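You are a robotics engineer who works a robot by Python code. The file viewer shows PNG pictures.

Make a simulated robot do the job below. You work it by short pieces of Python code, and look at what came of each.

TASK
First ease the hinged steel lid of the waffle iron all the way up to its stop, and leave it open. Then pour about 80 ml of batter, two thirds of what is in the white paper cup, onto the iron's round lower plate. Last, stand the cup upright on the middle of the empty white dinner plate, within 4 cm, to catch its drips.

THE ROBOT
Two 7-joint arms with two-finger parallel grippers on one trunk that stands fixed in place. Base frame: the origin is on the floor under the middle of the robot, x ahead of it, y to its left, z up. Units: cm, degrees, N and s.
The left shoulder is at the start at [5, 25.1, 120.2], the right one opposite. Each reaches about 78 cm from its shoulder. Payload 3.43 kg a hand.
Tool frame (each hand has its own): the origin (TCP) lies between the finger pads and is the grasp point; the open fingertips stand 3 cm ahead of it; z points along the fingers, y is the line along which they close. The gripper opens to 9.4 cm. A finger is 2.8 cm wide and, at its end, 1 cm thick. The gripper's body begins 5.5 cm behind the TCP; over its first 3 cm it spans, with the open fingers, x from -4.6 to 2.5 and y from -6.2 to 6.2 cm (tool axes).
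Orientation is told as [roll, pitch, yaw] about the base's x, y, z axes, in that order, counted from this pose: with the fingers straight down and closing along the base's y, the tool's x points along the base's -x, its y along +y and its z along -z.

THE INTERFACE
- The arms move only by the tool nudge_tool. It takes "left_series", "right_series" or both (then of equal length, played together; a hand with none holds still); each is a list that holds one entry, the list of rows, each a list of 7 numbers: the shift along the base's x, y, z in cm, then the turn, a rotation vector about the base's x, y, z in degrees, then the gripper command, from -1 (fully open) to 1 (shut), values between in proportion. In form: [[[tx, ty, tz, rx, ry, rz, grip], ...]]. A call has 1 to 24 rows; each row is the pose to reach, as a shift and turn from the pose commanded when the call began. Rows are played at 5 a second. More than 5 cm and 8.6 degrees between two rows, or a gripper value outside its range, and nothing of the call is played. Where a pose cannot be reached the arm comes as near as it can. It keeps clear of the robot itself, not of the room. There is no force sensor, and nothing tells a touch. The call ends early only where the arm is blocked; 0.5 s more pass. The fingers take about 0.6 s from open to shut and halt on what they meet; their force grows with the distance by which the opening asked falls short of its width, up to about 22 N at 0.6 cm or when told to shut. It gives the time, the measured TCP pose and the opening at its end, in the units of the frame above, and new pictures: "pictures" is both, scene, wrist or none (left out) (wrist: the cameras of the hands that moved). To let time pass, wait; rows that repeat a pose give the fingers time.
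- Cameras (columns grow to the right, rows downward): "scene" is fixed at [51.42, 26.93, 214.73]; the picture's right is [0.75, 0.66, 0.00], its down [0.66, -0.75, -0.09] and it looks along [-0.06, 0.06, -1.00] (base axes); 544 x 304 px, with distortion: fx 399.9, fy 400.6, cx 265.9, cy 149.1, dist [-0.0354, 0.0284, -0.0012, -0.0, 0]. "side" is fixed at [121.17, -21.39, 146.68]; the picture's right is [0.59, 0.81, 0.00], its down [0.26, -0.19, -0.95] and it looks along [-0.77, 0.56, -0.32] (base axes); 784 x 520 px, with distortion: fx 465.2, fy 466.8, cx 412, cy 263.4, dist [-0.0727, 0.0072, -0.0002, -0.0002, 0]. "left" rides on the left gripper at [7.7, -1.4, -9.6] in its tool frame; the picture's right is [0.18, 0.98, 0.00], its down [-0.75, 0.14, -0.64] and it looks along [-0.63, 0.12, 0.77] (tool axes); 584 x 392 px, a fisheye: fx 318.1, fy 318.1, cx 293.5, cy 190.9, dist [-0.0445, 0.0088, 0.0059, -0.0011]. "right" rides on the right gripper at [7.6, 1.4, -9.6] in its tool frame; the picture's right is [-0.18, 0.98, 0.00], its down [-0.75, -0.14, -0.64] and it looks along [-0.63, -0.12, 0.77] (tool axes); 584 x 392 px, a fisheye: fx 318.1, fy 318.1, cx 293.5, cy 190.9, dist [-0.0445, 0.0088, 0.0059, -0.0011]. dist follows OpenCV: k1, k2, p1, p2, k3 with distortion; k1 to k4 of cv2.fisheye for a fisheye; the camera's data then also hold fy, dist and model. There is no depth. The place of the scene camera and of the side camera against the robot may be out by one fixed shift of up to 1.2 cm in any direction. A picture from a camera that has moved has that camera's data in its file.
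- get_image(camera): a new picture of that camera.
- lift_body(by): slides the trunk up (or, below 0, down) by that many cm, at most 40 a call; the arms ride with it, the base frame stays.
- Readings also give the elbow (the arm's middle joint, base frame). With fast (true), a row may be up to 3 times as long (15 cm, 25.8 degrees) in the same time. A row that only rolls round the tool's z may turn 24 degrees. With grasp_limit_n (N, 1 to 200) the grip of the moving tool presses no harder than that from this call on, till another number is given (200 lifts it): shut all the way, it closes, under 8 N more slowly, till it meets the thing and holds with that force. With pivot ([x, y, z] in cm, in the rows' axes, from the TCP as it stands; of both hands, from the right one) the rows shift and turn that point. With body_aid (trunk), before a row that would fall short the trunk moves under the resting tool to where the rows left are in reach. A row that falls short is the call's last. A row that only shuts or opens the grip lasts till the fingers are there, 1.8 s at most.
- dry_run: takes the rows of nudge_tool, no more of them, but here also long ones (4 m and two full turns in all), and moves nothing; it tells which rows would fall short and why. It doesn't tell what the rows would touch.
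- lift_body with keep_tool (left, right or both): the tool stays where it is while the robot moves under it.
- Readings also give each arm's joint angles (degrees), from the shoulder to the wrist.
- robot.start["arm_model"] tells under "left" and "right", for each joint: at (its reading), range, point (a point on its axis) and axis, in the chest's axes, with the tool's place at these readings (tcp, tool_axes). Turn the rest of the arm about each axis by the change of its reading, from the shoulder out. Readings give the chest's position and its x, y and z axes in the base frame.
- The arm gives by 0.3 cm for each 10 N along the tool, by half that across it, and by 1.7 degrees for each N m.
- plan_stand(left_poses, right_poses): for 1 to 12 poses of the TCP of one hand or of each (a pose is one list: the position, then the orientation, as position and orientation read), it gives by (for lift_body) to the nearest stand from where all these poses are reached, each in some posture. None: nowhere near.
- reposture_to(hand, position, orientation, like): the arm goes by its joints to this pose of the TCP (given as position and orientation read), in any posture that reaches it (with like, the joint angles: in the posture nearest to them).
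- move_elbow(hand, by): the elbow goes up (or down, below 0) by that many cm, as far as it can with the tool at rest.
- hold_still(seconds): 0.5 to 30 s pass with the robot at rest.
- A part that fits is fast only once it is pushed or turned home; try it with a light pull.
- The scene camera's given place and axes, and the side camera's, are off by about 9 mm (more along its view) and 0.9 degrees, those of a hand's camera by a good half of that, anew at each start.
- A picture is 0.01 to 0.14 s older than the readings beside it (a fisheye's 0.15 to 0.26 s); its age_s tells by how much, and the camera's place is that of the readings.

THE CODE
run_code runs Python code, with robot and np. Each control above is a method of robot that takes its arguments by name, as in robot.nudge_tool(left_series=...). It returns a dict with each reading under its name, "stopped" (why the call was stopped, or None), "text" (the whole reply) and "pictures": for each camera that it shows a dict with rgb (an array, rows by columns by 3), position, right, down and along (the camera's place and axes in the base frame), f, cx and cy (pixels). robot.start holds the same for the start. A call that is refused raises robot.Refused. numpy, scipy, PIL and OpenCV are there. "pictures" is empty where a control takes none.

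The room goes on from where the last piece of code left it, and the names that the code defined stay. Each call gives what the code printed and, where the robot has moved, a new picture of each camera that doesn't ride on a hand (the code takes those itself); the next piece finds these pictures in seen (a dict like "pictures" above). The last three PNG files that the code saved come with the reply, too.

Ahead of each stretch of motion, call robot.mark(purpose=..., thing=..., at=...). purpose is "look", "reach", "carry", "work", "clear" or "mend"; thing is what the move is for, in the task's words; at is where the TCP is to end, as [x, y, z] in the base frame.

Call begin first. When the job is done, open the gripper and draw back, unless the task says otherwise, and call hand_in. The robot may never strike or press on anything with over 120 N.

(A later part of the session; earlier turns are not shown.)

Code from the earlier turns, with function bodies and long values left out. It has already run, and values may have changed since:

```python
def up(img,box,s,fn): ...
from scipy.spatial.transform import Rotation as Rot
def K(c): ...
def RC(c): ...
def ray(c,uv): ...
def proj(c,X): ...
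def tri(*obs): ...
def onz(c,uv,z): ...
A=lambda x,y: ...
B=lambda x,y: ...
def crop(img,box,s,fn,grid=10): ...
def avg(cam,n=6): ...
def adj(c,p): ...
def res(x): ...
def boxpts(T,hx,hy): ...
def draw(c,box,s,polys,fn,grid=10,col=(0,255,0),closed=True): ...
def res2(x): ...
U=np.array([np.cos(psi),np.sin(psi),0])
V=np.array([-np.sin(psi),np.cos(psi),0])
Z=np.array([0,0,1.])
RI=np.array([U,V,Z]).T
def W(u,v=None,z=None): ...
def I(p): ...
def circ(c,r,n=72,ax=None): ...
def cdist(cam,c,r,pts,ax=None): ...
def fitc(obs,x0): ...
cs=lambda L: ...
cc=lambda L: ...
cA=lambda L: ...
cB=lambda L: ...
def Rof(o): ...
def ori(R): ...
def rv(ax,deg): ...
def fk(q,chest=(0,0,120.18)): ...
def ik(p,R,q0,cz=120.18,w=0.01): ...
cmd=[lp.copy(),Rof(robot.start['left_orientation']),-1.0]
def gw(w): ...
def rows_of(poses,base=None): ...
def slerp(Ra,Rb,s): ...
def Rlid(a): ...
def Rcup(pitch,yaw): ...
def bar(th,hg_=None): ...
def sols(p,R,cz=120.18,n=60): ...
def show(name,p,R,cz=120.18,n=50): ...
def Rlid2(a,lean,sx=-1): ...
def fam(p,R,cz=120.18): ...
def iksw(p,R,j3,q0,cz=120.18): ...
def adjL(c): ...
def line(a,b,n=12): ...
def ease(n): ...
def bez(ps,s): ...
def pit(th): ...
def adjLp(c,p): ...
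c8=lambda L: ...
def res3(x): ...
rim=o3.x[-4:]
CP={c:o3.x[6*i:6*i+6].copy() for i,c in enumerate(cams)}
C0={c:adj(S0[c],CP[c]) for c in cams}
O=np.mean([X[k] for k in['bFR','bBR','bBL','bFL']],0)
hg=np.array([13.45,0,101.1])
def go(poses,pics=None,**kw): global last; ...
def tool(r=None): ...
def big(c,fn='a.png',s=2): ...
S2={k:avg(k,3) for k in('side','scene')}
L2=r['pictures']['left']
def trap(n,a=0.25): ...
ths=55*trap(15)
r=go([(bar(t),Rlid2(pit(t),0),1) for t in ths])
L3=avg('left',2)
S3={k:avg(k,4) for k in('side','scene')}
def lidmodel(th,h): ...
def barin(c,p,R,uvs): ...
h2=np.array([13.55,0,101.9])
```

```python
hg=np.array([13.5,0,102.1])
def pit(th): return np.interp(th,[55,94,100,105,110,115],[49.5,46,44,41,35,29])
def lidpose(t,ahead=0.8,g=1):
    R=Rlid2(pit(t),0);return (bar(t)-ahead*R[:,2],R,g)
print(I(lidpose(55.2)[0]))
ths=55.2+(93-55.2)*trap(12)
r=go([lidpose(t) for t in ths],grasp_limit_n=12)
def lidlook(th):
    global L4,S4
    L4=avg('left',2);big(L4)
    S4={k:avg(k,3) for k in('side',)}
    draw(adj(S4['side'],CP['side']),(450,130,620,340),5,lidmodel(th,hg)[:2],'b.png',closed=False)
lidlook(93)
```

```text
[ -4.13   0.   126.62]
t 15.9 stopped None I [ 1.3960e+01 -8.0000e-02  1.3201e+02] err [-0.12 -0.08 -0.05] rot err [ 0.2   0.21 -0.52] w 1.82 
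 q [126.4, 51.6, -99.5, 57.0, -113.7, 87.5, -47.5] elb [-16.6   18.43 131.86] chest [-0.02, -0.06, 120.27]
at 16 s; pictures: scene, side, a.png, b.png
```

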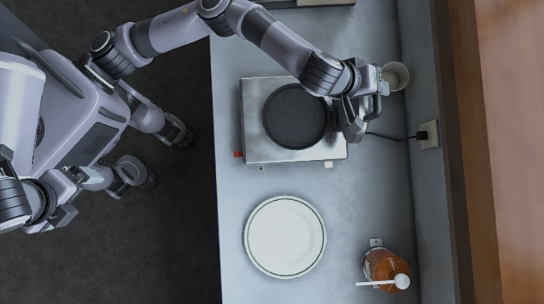

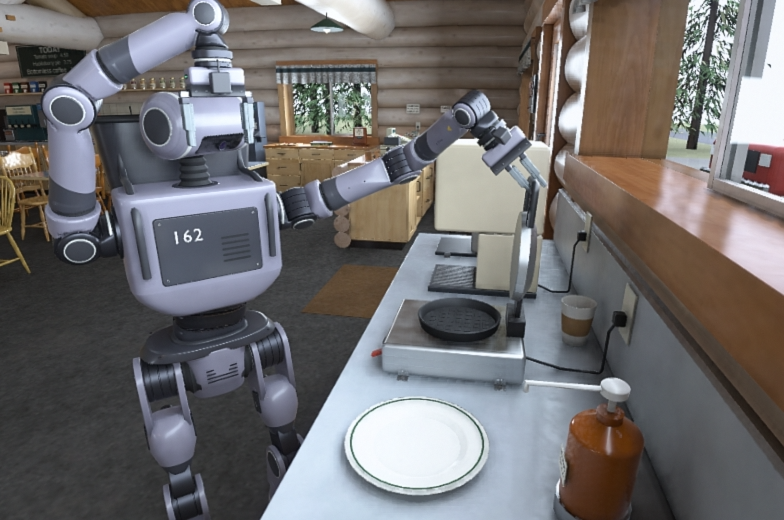

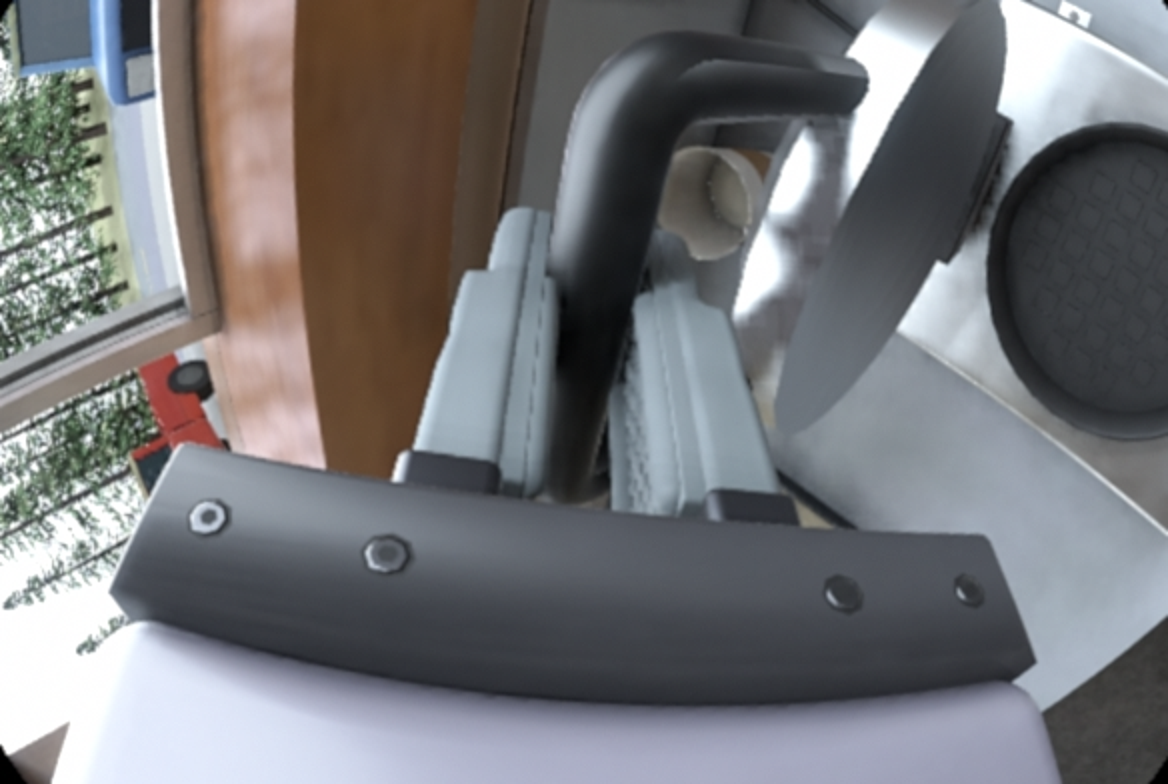

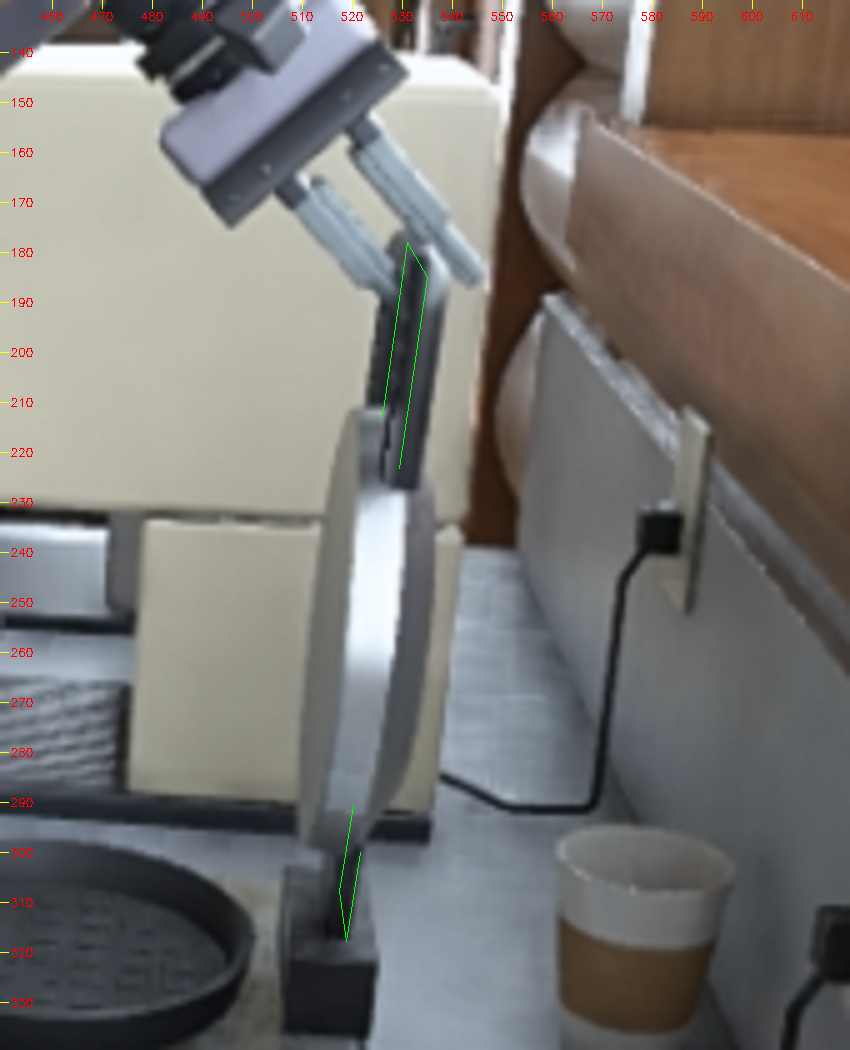

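```python
th=93.
for t in(97,100.5,103.5,106.5,109,111.5):
    r=go([lidpose(th+(t-th)*s) for s in(0.35,0.72,1)],grasp_limit_n=7);th=t
    p,R=tool();e=p-cmd[0];print('   th',t,'err tool',(R.T@e).round(2))
    if np.linalg.norm(e)>0.33 or r['left_grip_width']>2.15 or r['stopped']: break
lidlook(th)
```

```text
t 17.2 stopped None I [ 1.5330e+01 -6.0000e-02  1.3214e+02] err [-0.79 -0.06  0.24] rot err [ 0.    0.7  -0.32] w 2.19 
 q [125.0, 49.7, -99.3, 51.8, -113.9, 84.9, -49.7] elb [-16.27  16.99 131.81] chest [-0.14, -0.05, 120.27]
   th 97 err tool [ 0.06  0.4  -0.73]
at 21 s; pictures: scene, side, a.png, b.png
```

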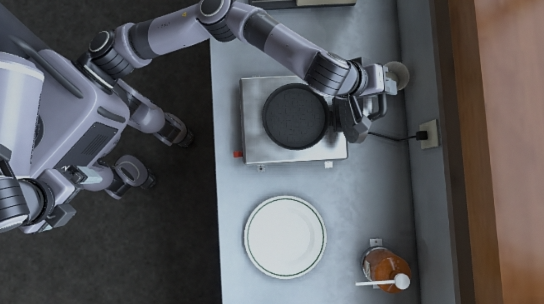

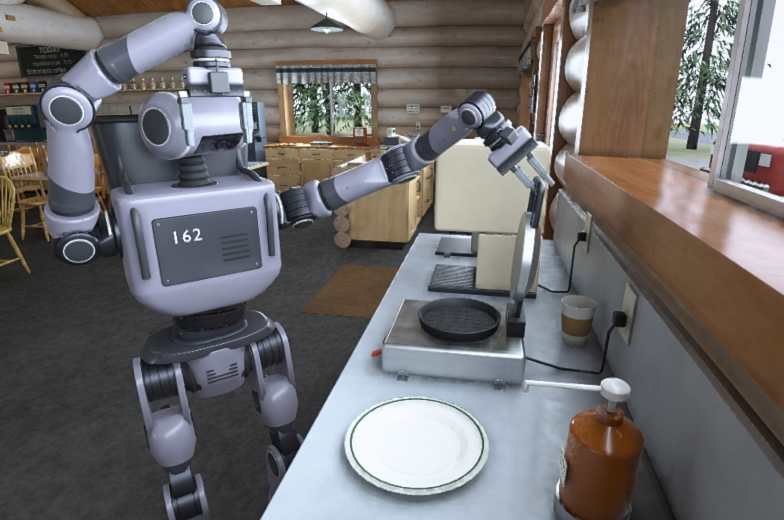

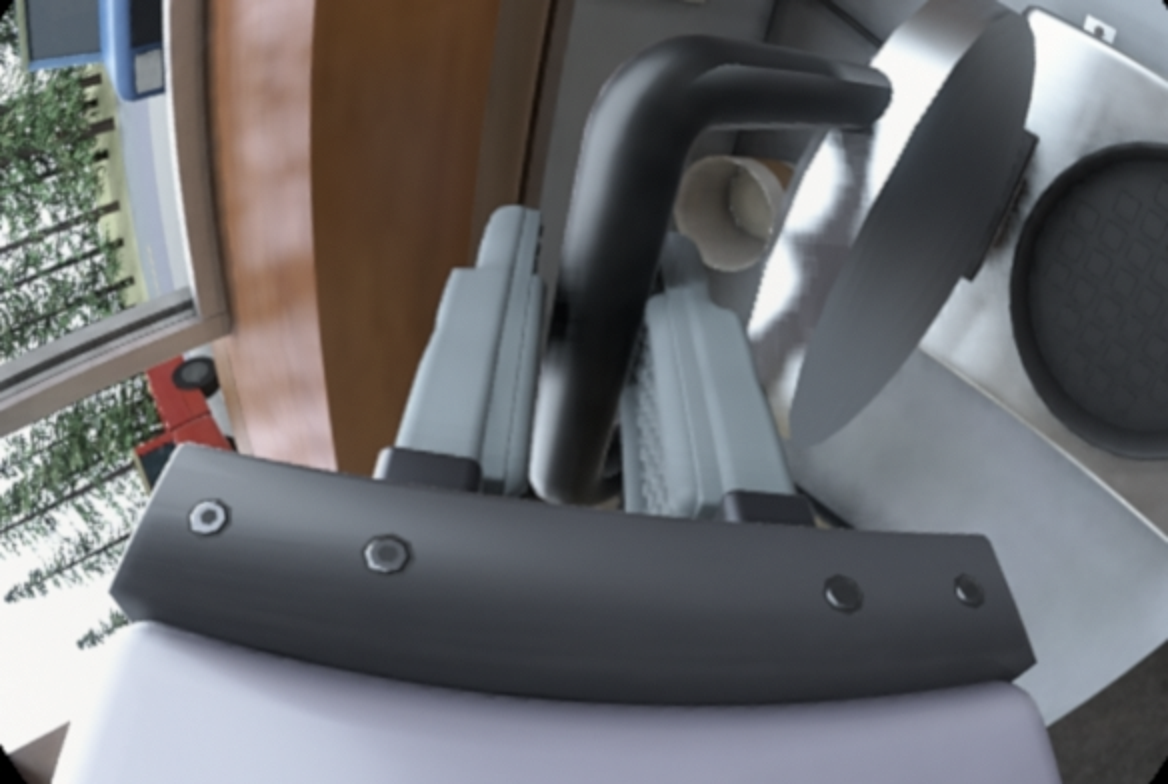

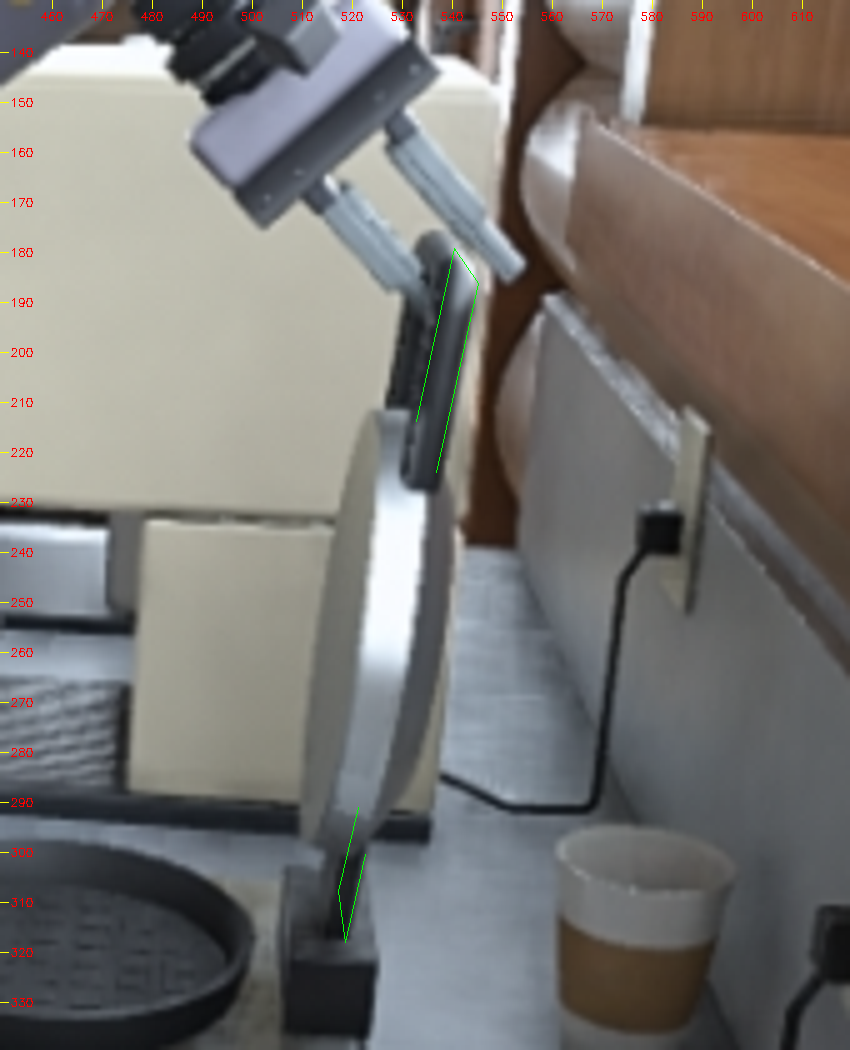

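```python
np.set_printoptions(suppress=True,linewidth=160)
THL=95.2
def Iraw(p): return (np.array(p)-O)@RI
def sbox(p,lo_,hi_):
    c=(np.array(lo_)+hi_)/2;h=(np.array(hi_)-lo_)/2;d=np.abs(p-c)-h
    return np.linalg.norm(np.maximum(d,0),axis=-1)+np.minimum(d.max(-1),0)
def scyl(p,c,r,z0,z1):
    d=np.stack([np.linalg.norm(p[:,:2]-c,axis=1)-r,np.abs(p[:,2]-(z0+z1)/2)-(z1-z0)/2],1)
    return np.linalg.norm(np.maximum(d,0),axis=1)+np.minimum(d.max(1),0)
def sdf(Pw):
    p=Iraw(Pw);l=hg+(p-hg)@rv([0,1,0],THL)
    return {'base':np.minimum(sbox(p,[-15,-12.7,89],[15,12.7,97.1]),sbox(p,[11.5,-5,97],[15.6,5,101.4])),
     'tray':scyl(p,[0.1,0],9.8,97,99.9),
     'lid':np.minimum(scyl(l,[0.1,0],9.9,99.7,103.5),sbox(l,[-17,-5.7,100.7],[14,5.7,102.7])),
     'mach':sbox(p,[-12,36.5,89],[23,65,139]),'wall':36-p[:,0],'top':sbox(p,[-24.5,-200,0],[40,200,90])}
def grid(xs,ys,zs): return np.array(np.meshgrid(xs,ys,zs)).reshape(3,-1).T
def hand_pts(w):
    G=[grid([-1.4,1.4],[s*w/2,s*(w/2+1.1)],[0,1.5,3]) for s in(-1,1)]+[grid([-1.4,1.4],[s*w/2,s*(w/2+1.7)],[0,-2,-4,-5.5]) for s in(-1,1)]
    G+=[grid([-2.5,0,2.5],np.linspace(-max(5.3,w/2+1.6),max(5.3,w/2+1.6),7),[-5.5,-8,-11]),grid([-4.6],[-1.7,1.7],[-6,-10.5]),grid([6.2,9.7],[-3,0.3],[-9,-12])]
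    return np.vstack(G)
def clear(poses,q,cupT=None,cz=120.3,verbose=True):
    for p,R,g in poses:
        q,e=ik(p,R,q,cz);pt=fk(q,(0,0,cz))[2]
        w=8 if cupT is not None else (1-g)*4.7
        Pw=hand_pts(w)@R.T+p
        if cupT is not None: Pw=np.vstack([Pw,cupT@R.T+p])
        d=sdf(Pw);arm=np.vstack([line(p-11*R[:,2],pt[5],4),line(pt[5],pt[3],10),line(pt[3],pt[1],6)]);d2=sdf(arm)
        m={k:min(d[k].min(),d2[k].min()-4.8) for k in d};k=min(m,key=m.get)
        if verbose: print(I(p).round(1),q.round(0),'e%.1f'%e,'elb',I(pt[3]).round(0),{k:round(float(v),1) for k,v in m.items() if v<5})
    return q
from scipy.interpolate import CubicSpline
def spline(ptsI,n,a=0.25,sfun=None):
    P_=np.array(ptsI,float);d=np.r_[0,np.cumsum(np.linalg.norm(np.diff(P_,axis=0),axis=1))]
    cs_=CubicSpline(d/d[-1],P_,bc_type='natural');s=trap(n,a);return [W(cs_(x)) for x in s],s,d/d[-1]
def sm(s,a,b): x=np.clip((s-a)/(b-a),0,1);return x*x*(3-2*x)
print('cup',I(rim[:3]),rim[3])
cupI=Iraw(rim[:3]);ZG=97.3
Rc=Rcup(22,-15);hC=rv(Z,-15)@U
gC=W(cupI[0],cupI[1],ZG)-1.2*Rc[:,2]
preC=gC-8.0*hC+1.8*Z
Rl=cmd[1];b=bar(THL)
way=[Iraw(cmd[0]),Iraw(b-5.5*Rl[:,2]),[8.5,6,135],[6.5,15,127],[8,19,113],[13,16.5,103.5],Iraw(preC)]
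ps,ss,kn=spline(way,22,0.2);print(kn.round(2))
toC=[(p,slerp(Rl,Rc,np.interp(s,[0.08,0.16,0.72,0.85],[0,0.06,0.95,1])),gw(4.8)+(-1-gw(4.8))*sm(s,0.25,0.6)) for p,s in zip(ps,ss)]
q=clear(toC+[(gC,Rc,-1)],np.array(last['left_joint angles']))
rr=np.array(rows_of(toC));print(np.linalg.norm(np.diff(rr[:,:3],axis=0),axis=1).max(),max(np.degrees(Rot.from_matrix(a[1]@b_[1].T).magnitude()) for a,b_ in zip(toC,toC[1:])))
print(robot.dry_run(left_series=[rows_of(toC+[(gC,Rc,-1)])])['text'])
```

```text
cup [ 29.65  10.04 100.85] 4.370152610110945
[0.   0.09 0.21 0.41 0.65 0.84 1.  ]
[ 16.  -0. 132.] [ 125.   49.  -99.   51. -114.   84.  -50.] e0.0 elb [-16.  17. 132.] {'lid': -0.8}
[ 15.2  -0.2 132.7] [ 126.   49.  -99.   52. -114.   85.  -49.] e0.0 elb [-17.  17. 132.] {'lid': -0.9}
[ 13.6  -0.4 134.1] [ 128.   50.  -99.   55. -115.   89.  -48.] e0.0 elb [-17.  18. 133.] {'lid': 0.7}
[ 11.4   0.4 135.5] [ 131.   52.  -98.   61. -115.   92.  -45.] e0.0 elb [-17.  19. 133.] {'lid': 2.5}
[  9.6   3.1 135.7] [ 134.   59.  -97.   70. -115.   95.  -40.] e0.0 elb [-18.  23. 132.] {'lid': 3.0}
[  8.3   6.6 134.8] [ 135.   67.  -96.   80. -115.   96.  -34.] e0.0 elb [-18.  26. 130.] {'lid': 3.3}
[  7.4   9.6 133.1] [ 136.   76.  -95.   87. -115.   95.  -28.] e0.0 elb [-19.  30. 127.] {'lid': 4.6, 'mach': 5.0}
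[  6.8  12.2 130.8] [ 136.   84.  -94.   94. -115.   92.  -22.] e0.0 elb [-20.  32. 124.] {'mach': 4.4}
[  6.6  14.3 128.2] [ 136.   91.  -95.  100. -116.   88.  -16.] e0.0 elb [-22.  35. 121.] {'mach': 4.1}
[  6.5  16.  125.2] [ 135.   99.  -97.  104. -117.   82.  -10.] e0.0 elb [-24.  36. 118.] {'mach': 4.0}
[  6.6  17.4 122. ] [ 135.  106. -100.  108. -119.   75.   -4.] e0.0 elb [-26.  38. 116.] {'mach': 3.9}
[  6.9  18.4 118.8] [ 135.  111. -104.  110. -122.   68.    2.] e0.0 elb [-28.  39. 114.] {'mach': 3.7}
[  7.4  18.9 115.4] [ 135.  116. -110.  111. -126.   60.    9.] e0.0 elb [-29.  39. 112.] {'lid': 4.9, 'mach': 3.7}
[  8.3  19.  112. ] [ 138.  119. -117.  110. -132.   52.   17.] e0.0 elb [-30.  39. 110.] {'lid': 4.2, 'mach': 3.8}
[  9.5  18.5 108.7] [ 142.  122. -126.  108. -139.   46.   26.] e0.0 elb [-31.  38. 108.] {'lid': 4.2, 'mach': 3.9}
[ 11.1  17.6 105.8] [ 147.  121. -135.  104. -144.   41.   30.] e0.0 elb [-30.  37. 108.] {'lid': 4.8, 'mach': 4.0}
[ 13.1  16.4 103.4] [ 155.  121. -145.   98. -148.   37.   34.] e0.0 elb [-28.  36. 107.] {'base': 3.8, 'tray': 4.6, 'lid': 4.3, 'mach': 4.2}
[ 15.6  15.1 101.7] [ 133.   99. -147.   90. -164.   25.   76.] e0.3 elb [-24.  36. 117.] {'base': 2.5, 'tray': 3.7, 'lid': 3.1, 'mach': 2.4}
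[ 18.1  13.8 100.5] [ 107.   88. -130.   82. -164.   21.   87.] e1.0 elb [-21.  33. 120.] {'base': 1.9, 'tray': 3.3, 'lid': 2.5, 'mach': 2.7}
[19.9 12.9 99.9] [  71.   84.  -93.   76. -164.   19.   86.] e0.8 elb [-19.  32. 119.] {'base': 0.9, 'tray': 3.0, 'lid': 2.1, 'mach': 3.3}
[20.7 12.5 99.6] [  46.   81.  -64.   73. -164.   19.   81.] e0.4 elb [-19.  31. 117.] {'base': 0.5, 'tray': 3.0, 'lid': 1.8, 'mach': 3.6}
[20.8 12.4 99.6] [  34.   80.  -49.   72. -164.   20.   77.] e0.2 elb [-20.  31. 115.] {'base': 0.4, 'tray': 3.0, 'lid': 1.8, 'mach': 3.7}
[28.6 10.3 97.8] [  70.   60.  -96.   34. -151.    2.   76.] e0.3 elb [-15.  21. 114.] {'base': 1.1, 'tray': 4.9, 'lid': 3.2, 'wall': 2.7}
3.8324951444310447 7.665602457586213
left hand would fall short: row 18, 19, 20, 21, 22, 23 (row 18: joint 3, 5 at its end (1 is at the shoulder); short by 0.5 cm and 0.0 degrees; another posture of the arm reaches the last pose; with body_aid the robot looks for a place from which the rows are in reach)
at 23 s; pictures: scene, side
```

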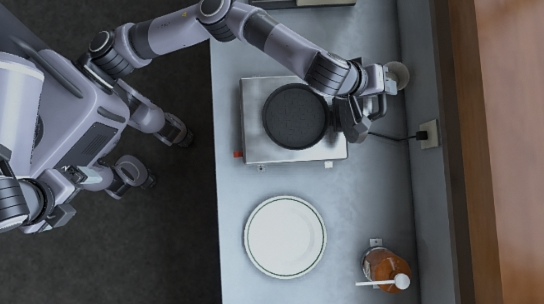

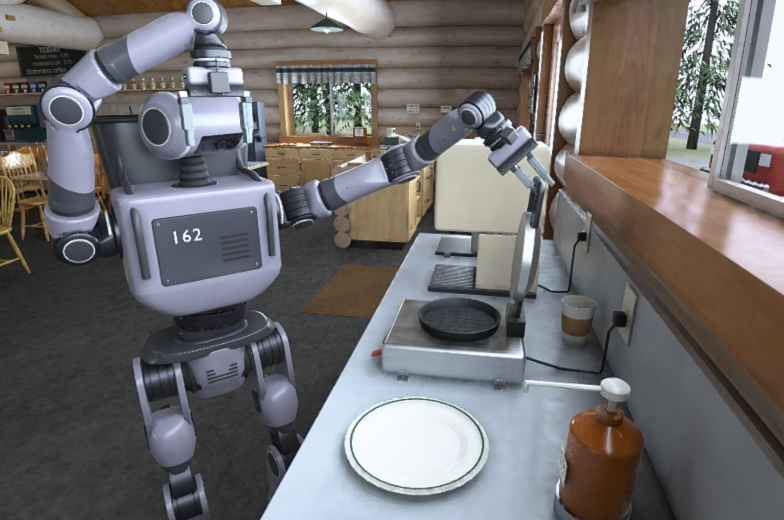

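```python
pl,e=fitc([(C0['scene'],cA([(341,781),(508,945),(341,1116),(175,948),(224,830),(459,830),(459,1066),(224,1066)])),(C0['side'],cB([(50,780),(305,618),(557,790),(305,962)]))],[67,18,91,13])
plI=Iraw(pl[:3]);print('plate',pl.round(2),plI.round(2))
def cupcloud(R,p,base):
    P_=np.vstack([circ(base,3.0,16),circ(base+10.85*Z,4.4,16),circ(base+5.4*Z,3.7,16)]);return (P_-p)@R
def pourpose(tilt,lipI,beta,head,Rg_,pg_,rimc,rr=4.3):
    # cup as grasped (Rg_,pg_), turned about the vertical to the heading, tilted toward beta about its lip
    h0=np.degrees(np.arctan2(Rg_[:,2]@V,Rg_[:,2]@U));Y=rv(Z,head-h0);d=rv(Z,beta)@U
    T=rv(np.cross(Z,d),tilt);return W(lipI)+T@(Y@(pg_-rimc)-rr*d),T@Y@Rg_
for pitch,yaw in((22,-15),(25,-20)):
  Rc=Rcup(pitch,yaw);hC=rv(Z,yaw)@U;gC=W(cupI[0],cupI[1],ZG)-1.2*Rc[:,2];preC=gC-8.0*hC+2.5*Z
  cT=cupcloud(Rc,gC,W(cupI[0],cupI[1],90))
  key={'pre':(preC,Rc),'grasp':(gC,Rc),'out':(W(12,19,106),Rcup(pitch,-20)),'p0':pourpose(0,[0,2,113],-105,-40,Rc,gC,rim[:3]),'p60':pourpose(60,[0,1,106.5],-105,-40,Rc,gC,rim[:3]),'p80':pourpose(80,[0,1,105],-105,-40,Rc,gC,rim[:3]),'plate':(W(plI[0],plI[1],98.5),Rcup(pitch,-65))}
  for cz in(107,112):
    print(pitch,yaw,cz)
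    for k,(p,R) in key.items():
        s_=''
        for j3 in(-80,-110):
            q,c=iksw(p,R,j3,[110,70,j3,70,-110,40,0],cz);s_+=f' {q.round(0)} c{c:.1f} elb{I(fk(q,(0,0,cz))[2][3]).round(0)}'
        print('  ',k,s_)
```

```text
plate [67.87 18.16 91.77 12.54] [ -4.37 -35.2   91.77]
22 -15 107
   pre  [  81.   87.  -80.   79. -132.   32.   46.] c0.0 elb[-20.  33. 107.] [ 110.   87. -110.   79. -132.   31.   48.] c0.0 elb[-20.  33. 107.]
   grasp  [  81.   69.  -80.   47. -114.   23.   22.] c0.0 elb[-16.  24. 105.] [  98.   68. -110.   47. -105.   17.   28.] c0.0 elb[-16.  24. 108.]
   out  [  92.  108.  -80.   99. -114.   38.   26.] c0.0 elb[-28.  40. 107.] [ 137.  110. -110.   99. -119.   51.   17.] c0.0 elb[-27.  38. 100.]
   p0  [ 105.  108.  -80.  121. -105.   49.   24.] c0.0 elb[-28.  40. 105.] [ 145.  109. -110.  121. -109.   61.   19.] c0.0 elb[-26.  37. 100.]
   p60  [ 107.   90.  -80.  124. -130.   90.   -3.] c0.0 elb[-21.  34. 108.] [ 136.   90. -110.  124. -130.   90.   -3.] c0.0 elb[-21.  34. 108.]
   p80  [ 103.   82.  -80.  124. -141.  101.  -14.] c0.0 elb[-19.  31. 109.] [ 131.   82. -110.  124. -138.   99.  -11.] c0.0 elb[-20.  31. 110.]
   plate  [  82.   39.  -80.   84. -138.   35.   45.] c0.0 elb[-14.   9. 104.] [ 101.   38. -110.   84. -142.   24.   69.] c0.0 elb[-15.   9. 111.]
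22 -15 112
   pre  [  72.   87.  -80.   79. -143.   26.   59.] c0.0 elb[-20.  33. 111.] [ 100.   86. -110.   79. -144.   25.   63.] c0.0 elb[-20.  32. 112.]
   grasp  [  74.   67.  -80.   44. -116.   16.   27.] c0.0 elb[-16.  24. 109.] [  90.   66. -110.   44. -111.   10.   38.] c0.0 elb[-15.  23. 111.]
   out  [  78.  110.  -80.  100. -123.   25.   40.] c0.0 elb[-29.  40. 114.] [ 125.  112. -110.  100. -122.   39.   23.] c0.0 elb[-29.  39. 106.]
   p0  [  91.  112.  -80.  124. -112.   36.   30.] c0.0 elb[-30.  41. 112.] [ 134.  114. -110.  124. -114.   51.   20.] c0.0 elb[-29.  39. 104.]
   p60  [  96.   93.  -80.  127. -136.   84.    3.] c0.0 elb[-22.  35. 112.] [ 127.   94. -110.  127. -136.   85.    2.] c0.0 elb[-22.  35. 111.]
   p80  [  93.   85.  -80.  128. -146.   97.   -7.] c0.0 elb[-20.  32. 113.] [ 121.   85. -110.  128. -145.   96.   -5.] c0.0 elb[-20.  32. 114.]
   plate  [  76.   39.  -80.   82. -146.   31.   49.] c0.0 elb[-15.   9. 106.] [  95.   37. -110.   82. -155.   23.   80.] c0.0 elb[-15.   8. 113.]
25 -20 107
   pre  [  83.   88.  -80.   75. -114.   30.   26.] c0.0 elb[-20.  33. 107.] [ 111.   87. -110.   75. -113.   29.   27.] c0.0 elb[-20.  33. 108.]
   grasp  [ 83.  67. -80.  41. -92.  26.  -3.] c0.0 elb[-15.  24. 106.] [  98.   67. -110.   41.  -75.   19.   -4.] c0.0 elb[-15.  24. 108.]
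   out  [  95.  107.  -80.   98. -111.   43.   23.] c0.0 elb[-28.  40. 107.] [ 138.  108. -110.   98. -117.   55.   16.] c0.0 elb[-26.  38. 101.]
   p0  [ 107.  107.  -80.  120. -103.   54.   22.] c0.0 elb[-28.  39. 105.] [ 146.  108. -110.  120. -108.   65.   19.] c0.0 elb[-26.  37. 101.]
   p60  [ 107.   88.  -80.  123. -130.   94.   -3.] c0.0 elb[-21.  33. 108.] [ 136.   87. -110.  123. -130.   93.   -2.] c0.0 elb[-21.  33. 109.]
   p80  [ 102.   80.  -80.  123. -142.  105.  -13.] c0.0 elb[-18.  30. 109.] [ 130.   80. -110.  123. -138.  102.   -9.] c0.0 elb[-19.  31. 111.]
   plate  [  83.   39.  -80.   82. -132.   37.   40.] c0.0 elb[-14.   9. 104.] [ 102.   37. -110.   82. -132.   26.   61.] c0.0 elb[-15.   9. 112.]
25 -20 112
   pre  [  74.   87.  -80.   75. -120.   22.   35.] c0.0 elb[-20.  33. 111.] [ 102.   87. -110.   75. -120.   21.   37.] c0.0 elb[-20.  33. 112.]
   grasp  [ 76.  66. -80.  39. -86.  19.  -6.] c0.0 elb[-15.  23. 109.] [  90.   65. -110.   39.  -63.   13.  -12.] c0.0 elb[-15.  23. 111.]
   out  [  81.  109.  -80.   99. -116.   30.   33.] c0.0 elb[-29.  40. 114.] [ 127.  111. -110.   99. -119.   44.   21.] c0.0 elb[-28.  39. 106.]
   p0  [  94.  111.  -80.  123. -109.   41.   27.] c0.0 elb[-30.  41. 112.] [ 135.  112. -110.  123. -112.   55.   20.] c0.0 elb[-28.  39. 105.]
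   p60  [  96.   91.  -80.  126. -136.   88.    4.] c0.0 elb[-22.  34. 112.] [ 127.   91. -110.  126. -136.   88.    3.] c0.0 elb[-22.  34. 112.]
   p80  [  92.   83.  -80.  126. -147.  101.   -7.] c0.0 elb[-19.  31. 113.] [ 121.   82. -110.  126. -144.   99.   -3.] c0.0 elb[-19.  31. 114.]
   plate  [  77.   38.  -80.   81. -140.   33.   44.] c0.0 elb[-15.   9. 107.] [  96.   37. -110.   81. -145.   24.   70.] c0.0 elb[-15.   8. 114.]
at 23 s; pictures: none, as the robot has not moved
```

```python
def onv(c,uv,v):
    o_,d=ray(c,uv);t=(v-Iraw(o_)[1])/(d@V);return I(o_+t*d)
print([onv(C0['side'],uv,37).tolist() for uv in((434,228),(436,146),(549,146),(475,288))])
_sdf=sdf
def sdf(Pw):
    d=_sdf(Pw);p=Iraw(Pw);d['mach']=np.minimum.reduce([sbox(p,[-10.5,36.6,107],[23,65,139]),sbox(p,[2,36.6,89],[23,65,139]),sbox(p,[-12,36.6,89],[23,65,93])]);return d
Rc=Rcup(25,-20);hC=rv(Z,-20)@U
Rm=Rcup(30,-8)
Rl=cmd[1].copy();b=bar(THL)
way=[Iraw(cmd[0]),Iraw(b-5.2*Rl[:,2]),[8.6,5,135.3],[6.3,11,133],[5.5,15.5,128.5]]
ps,ss,kn=spline(way,14,0.25);print(kn.round(2))
rel=[(cmd[0].copy(),Rl,gw(4.8))]+[(p,slerp(Rl,Rm,0.8*np.interp(s,[0.14,0.3,0.9,1],[0,0.08,0.92,1])),gw(4.8)+(-1-gw(4.8))*sm(s,0.45,1)) for p,s in zip(ps,ss)]
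q=clear(rel,np.array(last['left_joint angles']))
def steps(ps_):
    ps_=[tuple(cmd)]+list(ps_)
    return round(max(np.linalg.norm(a[0]-b_[0]) for a,b_ in zip(ps_,ps_[1:])),2),round(max(np.degrees(Rot.from_matrix(a[1]@b_[1].T).magnitude()) for a,b_ in zip(ps_,ps_[1:])),2)
print(steps(rel))
for p,R,g in rel[:7]: print((R.T@(b-p)).round(2),round((1-g)*4.7,1))
```

```text
[[-9.93, 37.0, 110.5], [-9.98, 37.0, 134.99], [21.99, 37.0, 135.97], [3.59, 37.0, 91.77]]
[0.   0.21 0.46 0.74 1.  ]
[ 16.1   0.  131.9] [ 125.   49.  -99.   51. -114.   84.  -50.] e0.0 elb [-16.  17. 132.] {'lid': -0.9}
[ 16.  -0. 132.] [ 125.   49.  -99.   51. -114.   84.  -50.] e0.0 elb [-16.  17. 132.] {'lid': -0.8}
[ 15.2  -0.2 132.7] [ 126.   49.  -99.   52. -114.   85.  -49.] e0.0 elb [-17.  17. 132.] {'lid': -0.9}
[ 13.7  -0.4 134. ] [ 128.   50.  -99.   55. -115.   88.  -48.] e0.0 elb [-17.  18. 133.] {'lid': 0.5}
[ 12.    0.  135.1] [ 130.   52.  -98.   60. -115.   91.  -44.] e0.0 elb [-17.  19. 133.] {'lid': 2.1}
[ 10.5   1.5 135.6] [ 132.   55.  -98.   66. -115.   94.  -39.] e0.0 elb [-17.  21. 132.] {'lid': 2.5}
[  9.2   3.7 135.5] [ 133.   61.  -96.   74. -115.   95.  -29.] e0.0 elb [-18.  24. 131.] {'lid': 3.0}
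[  8.2   6.  135.1] [ 134.   67.  -95.   80. -116.   95.  -21.] e0.0 elb [-18.  26. 130.] {'lid': 3.7}
[  7.3   8.1 134.5] [ 135.   73.  -93.   86. -116.   95.  -12.] e0.0 elb [-19.  28. 128.] {'lid': 4.7}
[  6.6  10.1 133.6] [ 136.   78.  -93.   92. -117.   95.   -4.] e0.0 elb [-19.  30. 126.] {}
[  6.1  11.9 132.3] [ 136.   83.  -92.   97. -118.   93.    5.] e0.0 elb [-20.  32. 124.] {}
[  5.8  13.5 130.7] [ 135.   89.  -92.  101. -119.   91.   13.] e0.0 elb [-21.  34. 122.] {}
[  5.6  14.8 129.3] [ 135.   93.  -93.  104. -120.   89.   17.] e0.0 elb [-22.  35. 121.] {}
[  5.5  15.4 128.6] [ 135.   95.  -93.  105. -121.   88.   19.] e0.0 elb [-23.  35. 120.] {}
[  5.5  15.5 128.5] [ 135.   95.  -93.  106. -121.   88.   19.] e0.0 elb [-23.  36. 120.] {}
(np.float64(2.57), np.float64(9.21))
[0.   0.59 0.09] 4.8
[-0.03  0.58  0.27] 4.8
[-0.2   0.53  1.3 ] 4.8
[-0.39  0.37  3.25] 4.8
[-0.   -0.01  5.28] 4.8
[ 1.45 -0.54  6.71] 4.8
[ 3.59 -0.58  7.73] 4.8
at 23 s; pictures: none, as the robot has not moved
```

```python
ps,ss,kn=spline(way,16,0.25)
rel=[(cmd[0].copy(),Rl,gw(4.8))]+[(p,slerp(Rl,Rm,0.8*np.interp(s,[0.14,0.3,0.9,1],[0,0.08,0.92,1])),gw(4.8)+(-1-gw(4.8))*sm(s,0.45,1)) for p,s in zip(ps,ss)]
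print(steps(rel))
robot.mark(purpose='clear',thing='lid of the waffle iron',at=ps[-1].round(1).tolist())
r=go(rel,grasp_limit_n=9)
S5={k:avg(k,4) for k in('side','scene')};L5=avg('left',3);big(L5)
draw(adj(S5['side'],CP['side']),(450,130,620,340),5,lidmodel(95.2,hg)[:2],'b.png',closed=False);
```

```text
(np.float64(2.24), np.float64(8.06))
t 27.8 stopped None I [  5.47  15.54 128.61] err [-0.03  0.04  0.11] rot err [-0.27  0.05 -0.19] w 9.36 
 q [134.2, 94.8, -92.3, 105.5, -120.6, 87.8, 19.3] elb [-22.46  35.58 119.95] chest [0.06, 0.02, 120.17]
at 28 s; pictures: scene, side, a.png, b.png
```

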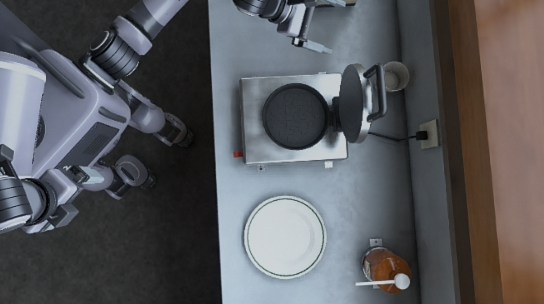

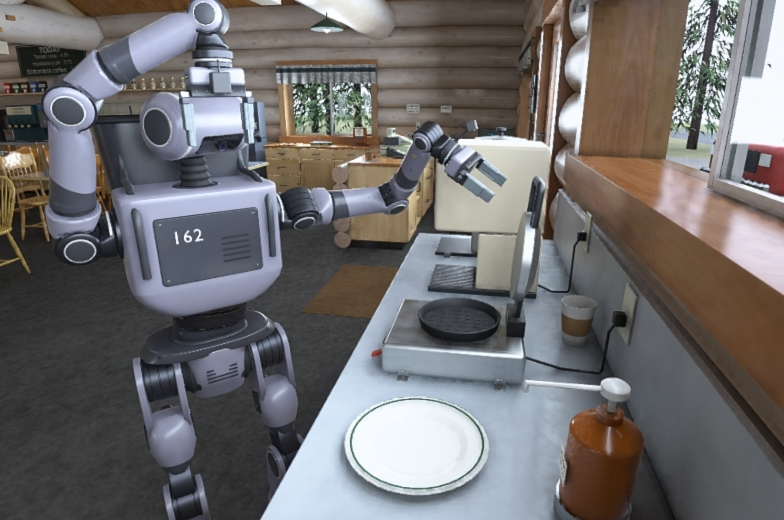

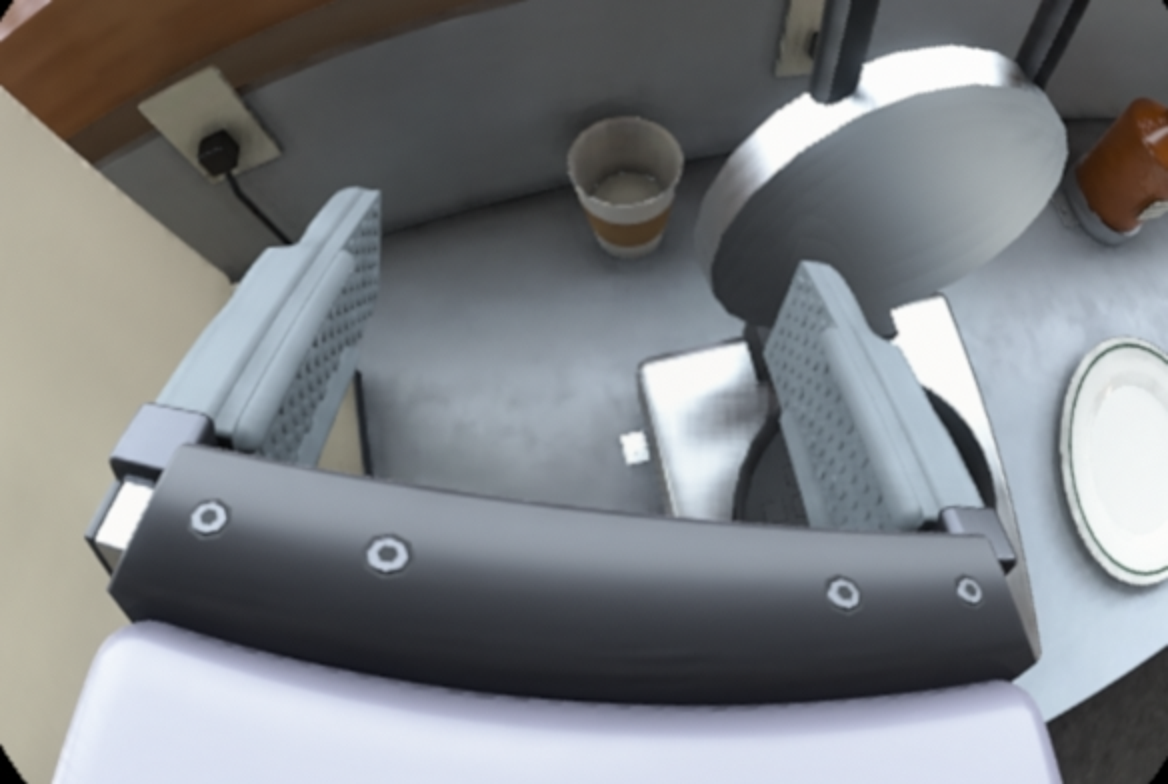

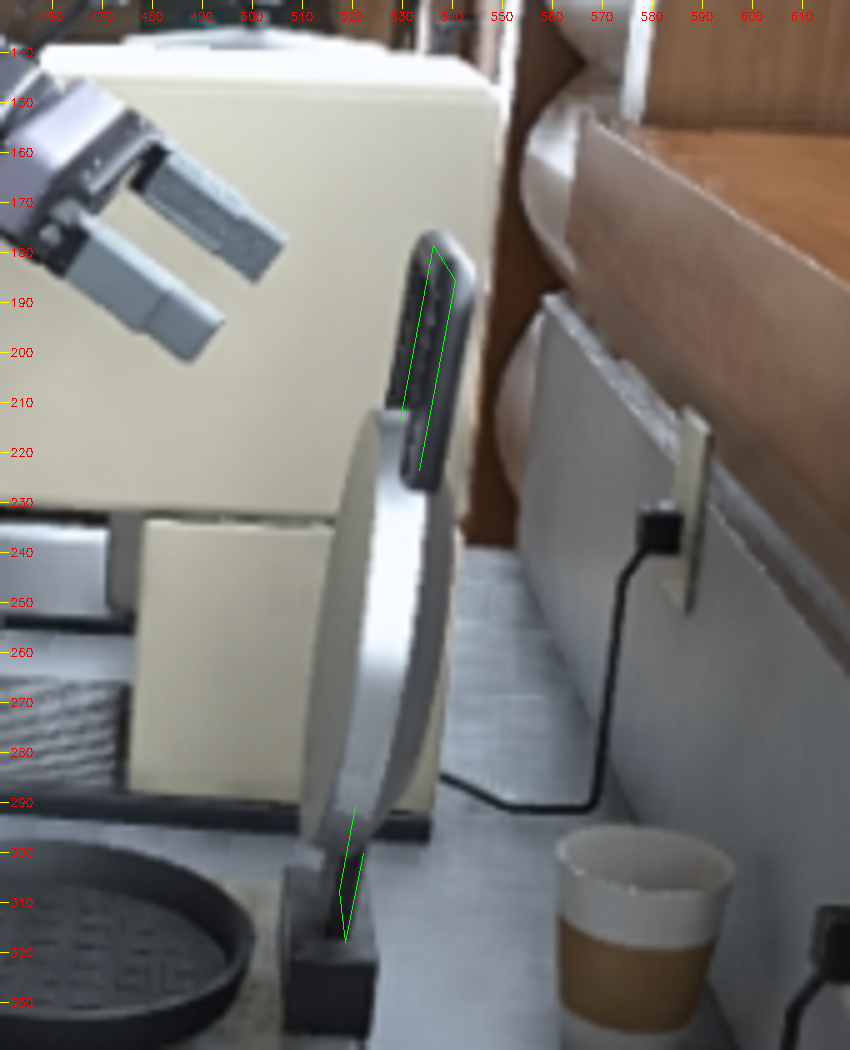

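```python
def rcup(h): return 3.0+(4.3-3.0)*h/10.85
cupb=W(cupI[0],cupI[1],90.0)
def cupmodel(b=None): 
    b=cupb if b is None else b
    return [circ(b,3.0),circ(b+10.85*Z,4.37),circ(b+4.3*Z,3.4)]
draw(adjL(L5),(270,45,360,140),11,cupmodel(),'a.png')
trayI=np.array([0.15,0,99.9])
draw(adj(S5['scene'],CP['scene']),(250,70,345,160),11,[circ(W(trayI),9.7),circ(W(0.15,0,98.0),8.4)],'b.png')
draw(adj(S5['side'],CP['side']),(405,285,515,350),10,[circ(W(trayI),9.7),circ(W(0.15,0,98.0),8.4)],'c.png')
gC=W(cupI[0],cupI[1],ZG)-1.2*Rc[:,2];preC=gC-7.6*hC+2.6*Z
R1=cmd[1].copy();p1=cmd[0]-11*Z
way=[Iraw(p1),[8.5,17.6,111],[14.5,16.4,104.3],Iraw(preC)]
ps,ss,kn=spline(way,13,0.3)
toC=[(p,slerp(R1,Rc,sm(s,-0.05,0.9)),-1) for p,s in zip(ps,ss)]
q=clear(toC+[(preC+(gC-preC)*s,Rc,-1) for s in(.3,.6,1)],np.array(last['left_joint angles']),cz=109.2)
```

```text
[  5.6  15.6 117.4] [ 134.   95.  -92.  106. -121.   88.   19.] e0.0 elb [-23.  36. 109.] {}
[  5.9  15.9 116.5] [ 134.   96.  -93.  106. -121.   86.   19.] e0.0 elb [-23.  36. 108.] {'lid': 4.7}
[  6.6  16.6 114.8] [ 133.   99.  -95.  106. -121.   82.   19.] e0.0 elb [-24.  37. 107.] {'lid': 4.2}
[  7.7  17.3 112.5] [ 132.  102.  -97.  106. -122.   76.   19.] e0.0 elb [-25.  37. 106.] {'lid': 3.6, 'mach': 4.9}
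[  9.   17.7 110.2] [ 131.  104. -100.  104. -122.   68.   19.] e0.0 elb [-26.  38. 105.] {'lid': 3.6, 'mach': 4.3}
[ 10.7  17.6 107.9] [ 130.  105. -105.  102. -122.   61.   21.] e0.0 elb [-26.  38. 105.] {'lid': 4.1, 'mach': 3.7}
[ 12.6  17.1 105.9] [ 129.  104. -109.   98. -122.   52.   22.] e0.0 elb [-26.  38. 105.] {'lid': 4.2, 'mach': 3.1}
[ 14.7  16.3 104.2] [ 128.  102. -113.   93. -121.   44.   24.] e0.0 elb [-25.  37. 106.] {'base': 4.3, 'lid': 4.3, 'mach': 2.6}
[ 16.9  15.4 102.7] [ 126.   98. -117.   88. -120.   37.   27.] e0.0 elb [-24.  36. 107.] {'base': 3.6, 'lid': 3.5, 'mach': 2.6}
[ 19.   14.3 101.6] [ 124.   93. -121.   82. -118.   31.   29.] e0.0 elb [-22.  35. 108.] {'base': 3.5, 'lid': 3.3, 'mach': 2.6}
[ 20.6  13.5 100.8] [ 121.   89. -123.   77. -116.   27.   30.] e0.0 elb [-21.  33. 110.] {'base': 2.7, 'lid': 3.1, 'mach': 3.1}
[ 21.4  13.1 100.5] [ 120.   87. -124.   74. -115.   25.   30.] e0.0 elb [-20.  33. 110.] {'base': 2.2, 'lid': 3.0, 'mach': 3.3}
[ 21.5  13.  100.4] [ 120.   86. -124.   74. -114.   25.   30.] e0.0 elb [-20.  33. 110.] {'base': 2.1, 'lid': 2.9, 'mach': 3.3}
[23.6 12.2 99.6] [ 116.   80. -125.   66. -107.   20.   28.] e0.0 elb [-19.  30. 111.] {'base': 1.5, 'lid': 3.0, 'mach': 4.5}
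[25.8 11.4 98.8] [ 110.   74. -124.   57.  -95.   16.   19.] e0.1 elb [-17.  28. 111.] {'base': 2.1, 'lid': 3.0}
[28.6 10.4 97.8] [  95.   67. -110.   41.  -74.   16.   -4.] e0.1 elb [-15.  23. 110.] {'base': 2.1, 'lid': 3.6, 'wall': 2.3}
at 28 s; pictures: a.png, b.png, c.png
```

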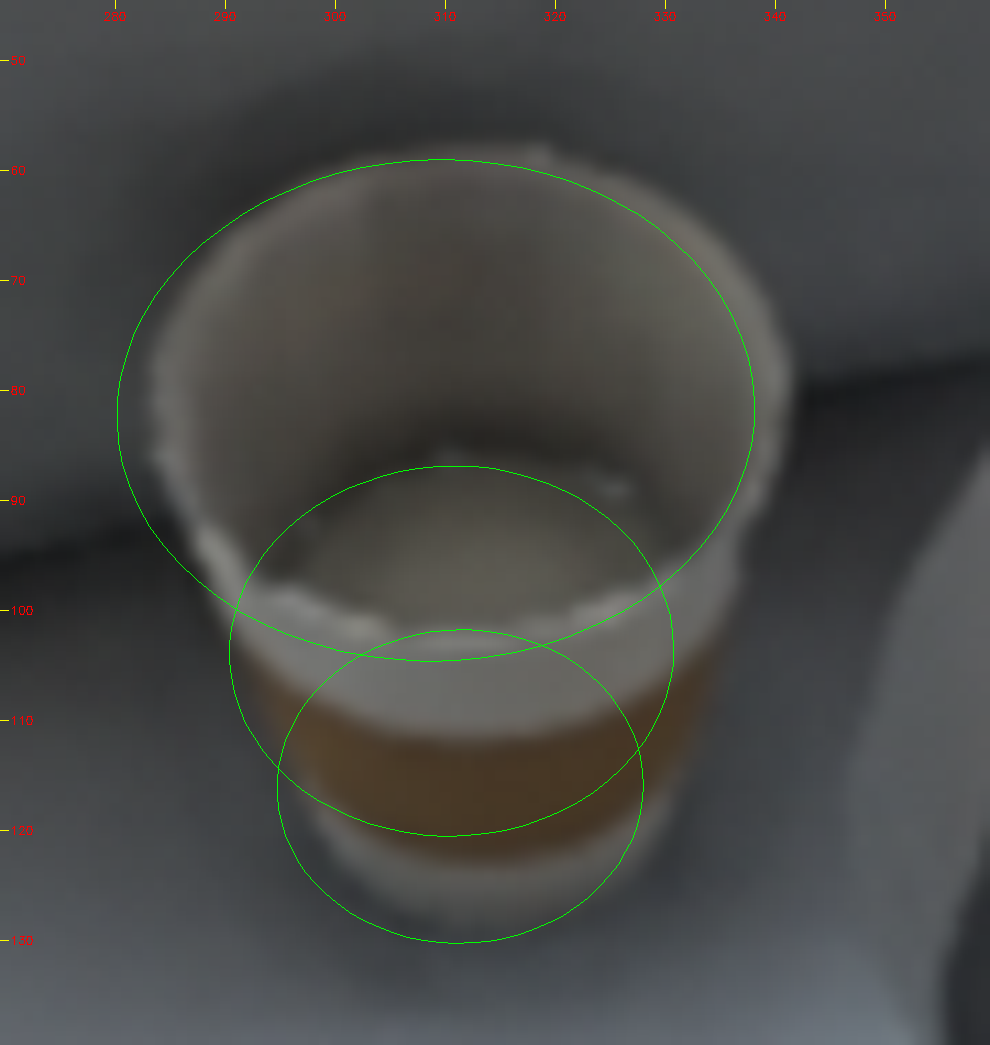

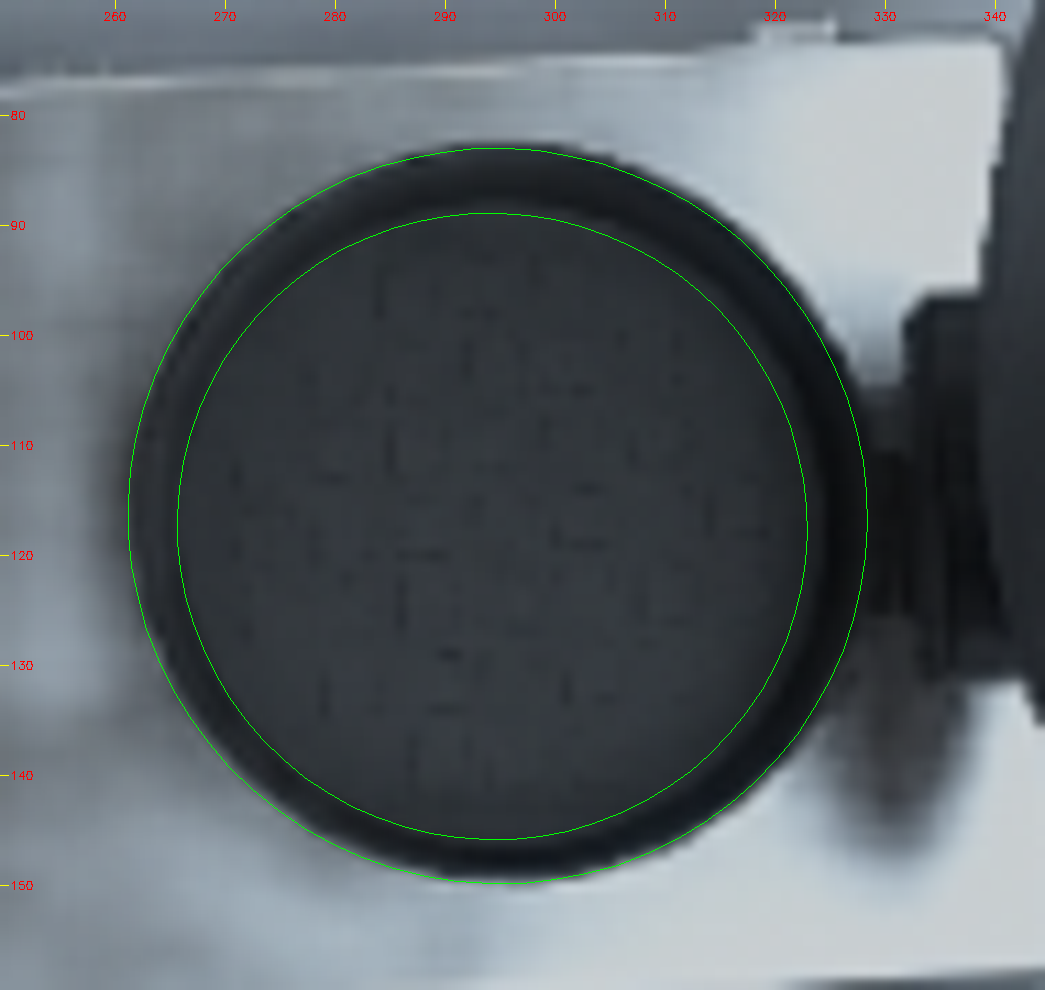

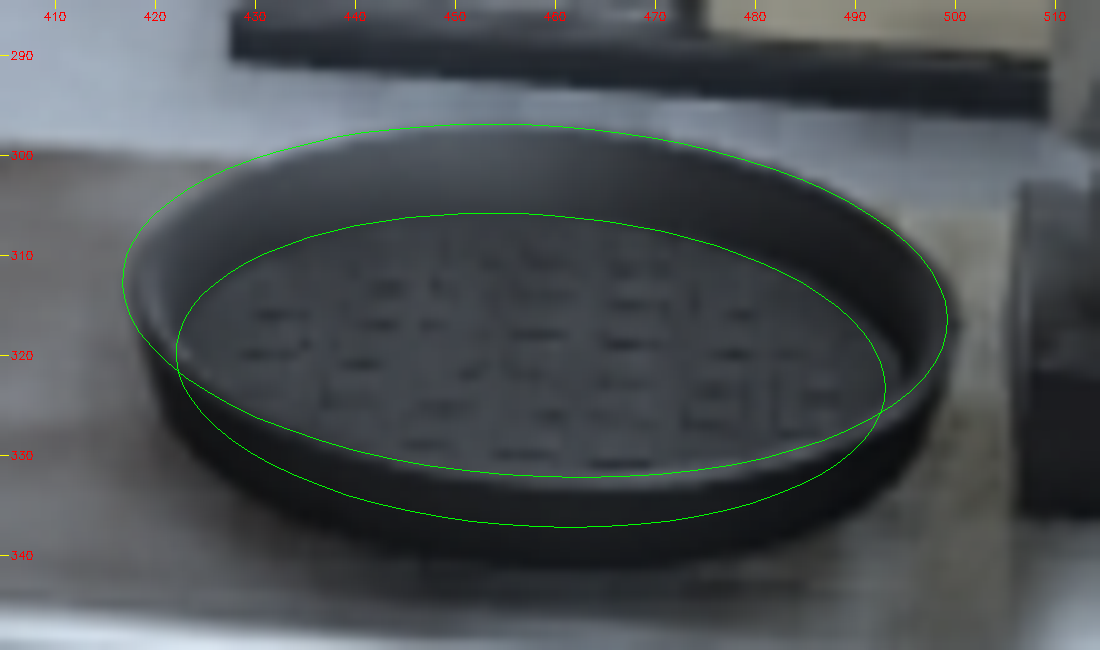

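```python
cupI[1]-=0.3
gC=W(cupI[0],cupI[1],ZG)-1.2*Rc[:,2];preC=gC-7.0*hC+2.6*Z
robot.mark(purpose='reach',thing='white paper cup',at=gC.round(1).tolist())
r=robot.lift_body(by=-11);print(r['text'])
last=r
cmd[0]=cmd[0]-11*Z;print('err',(tool()[0]-cmd[0]).round(2))
way=[Iraw(cmd[0]),[8.5,17.4,111],[14.5,16.1,104.3],Iraw(preC)]
ps,ss,kn=spline(way,13,0.3)
toC=[(p,slerp(R1,Rc,sm(s,-0.05,0.9)),-1) for p,s in zip(ps,ss)]
d=robot.dry_run(left_series=[rows_of(toC+[(gC,Rc,-1)])]);print(d['text'],steps(toC))
if 'every row' in d['text']:
    r=go(toC)
    L6=avg('left',4);big(L6)
```

```text
clock: 29.7
left_position: [38.8, 60.85, 117.55]
left_orientation: [-23.0, 53.2, -171.9]
left_grip_width: 9.36
left_joint angles: [137.3, 95.0, -95.2, 105.8, -121.0, 87.9, 19.2]
left_elbow: [4.82, 55.13, 108.83]
right_position: [27.89, 1.35, 131.43]
right_orientation: [0.1, 0.0, 0.0]
right_grip_width: 9.38
right_joint angles: [158.1, -3.4, -104.3, 54.6, -22.5, 114.6, -115.0]
right_elbow: [16.31, -21.77, 136.61]
trunk travel left (down, up): [-30.7, 12.4]
chest position: [0.1, -0.06, 109.48]
chest axes: [[1.0, 0.0, 0.0001], [0.0, 1.0, 0.0001], [-0.0001, -0.0001, 1.0]]
err [-0.03 -0.02  0.05]
every row is in reach (np.float64(2.88), np.float64(2.89))
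t 32.6 stopped None I [ 21.85  12.39 100.45] err [-0.21 -0.11  0.04] rot err [0.23 0.02 0.03] w 9.36 
 q [119.1, 84.3, -124.3, 72.1, -113.7, 23.9, 30.9] elb [-19.67  31.9  110.64] chest [-0.08, -0.05, 109.16]
at 33 s; pictures: scene, side, a.png
```

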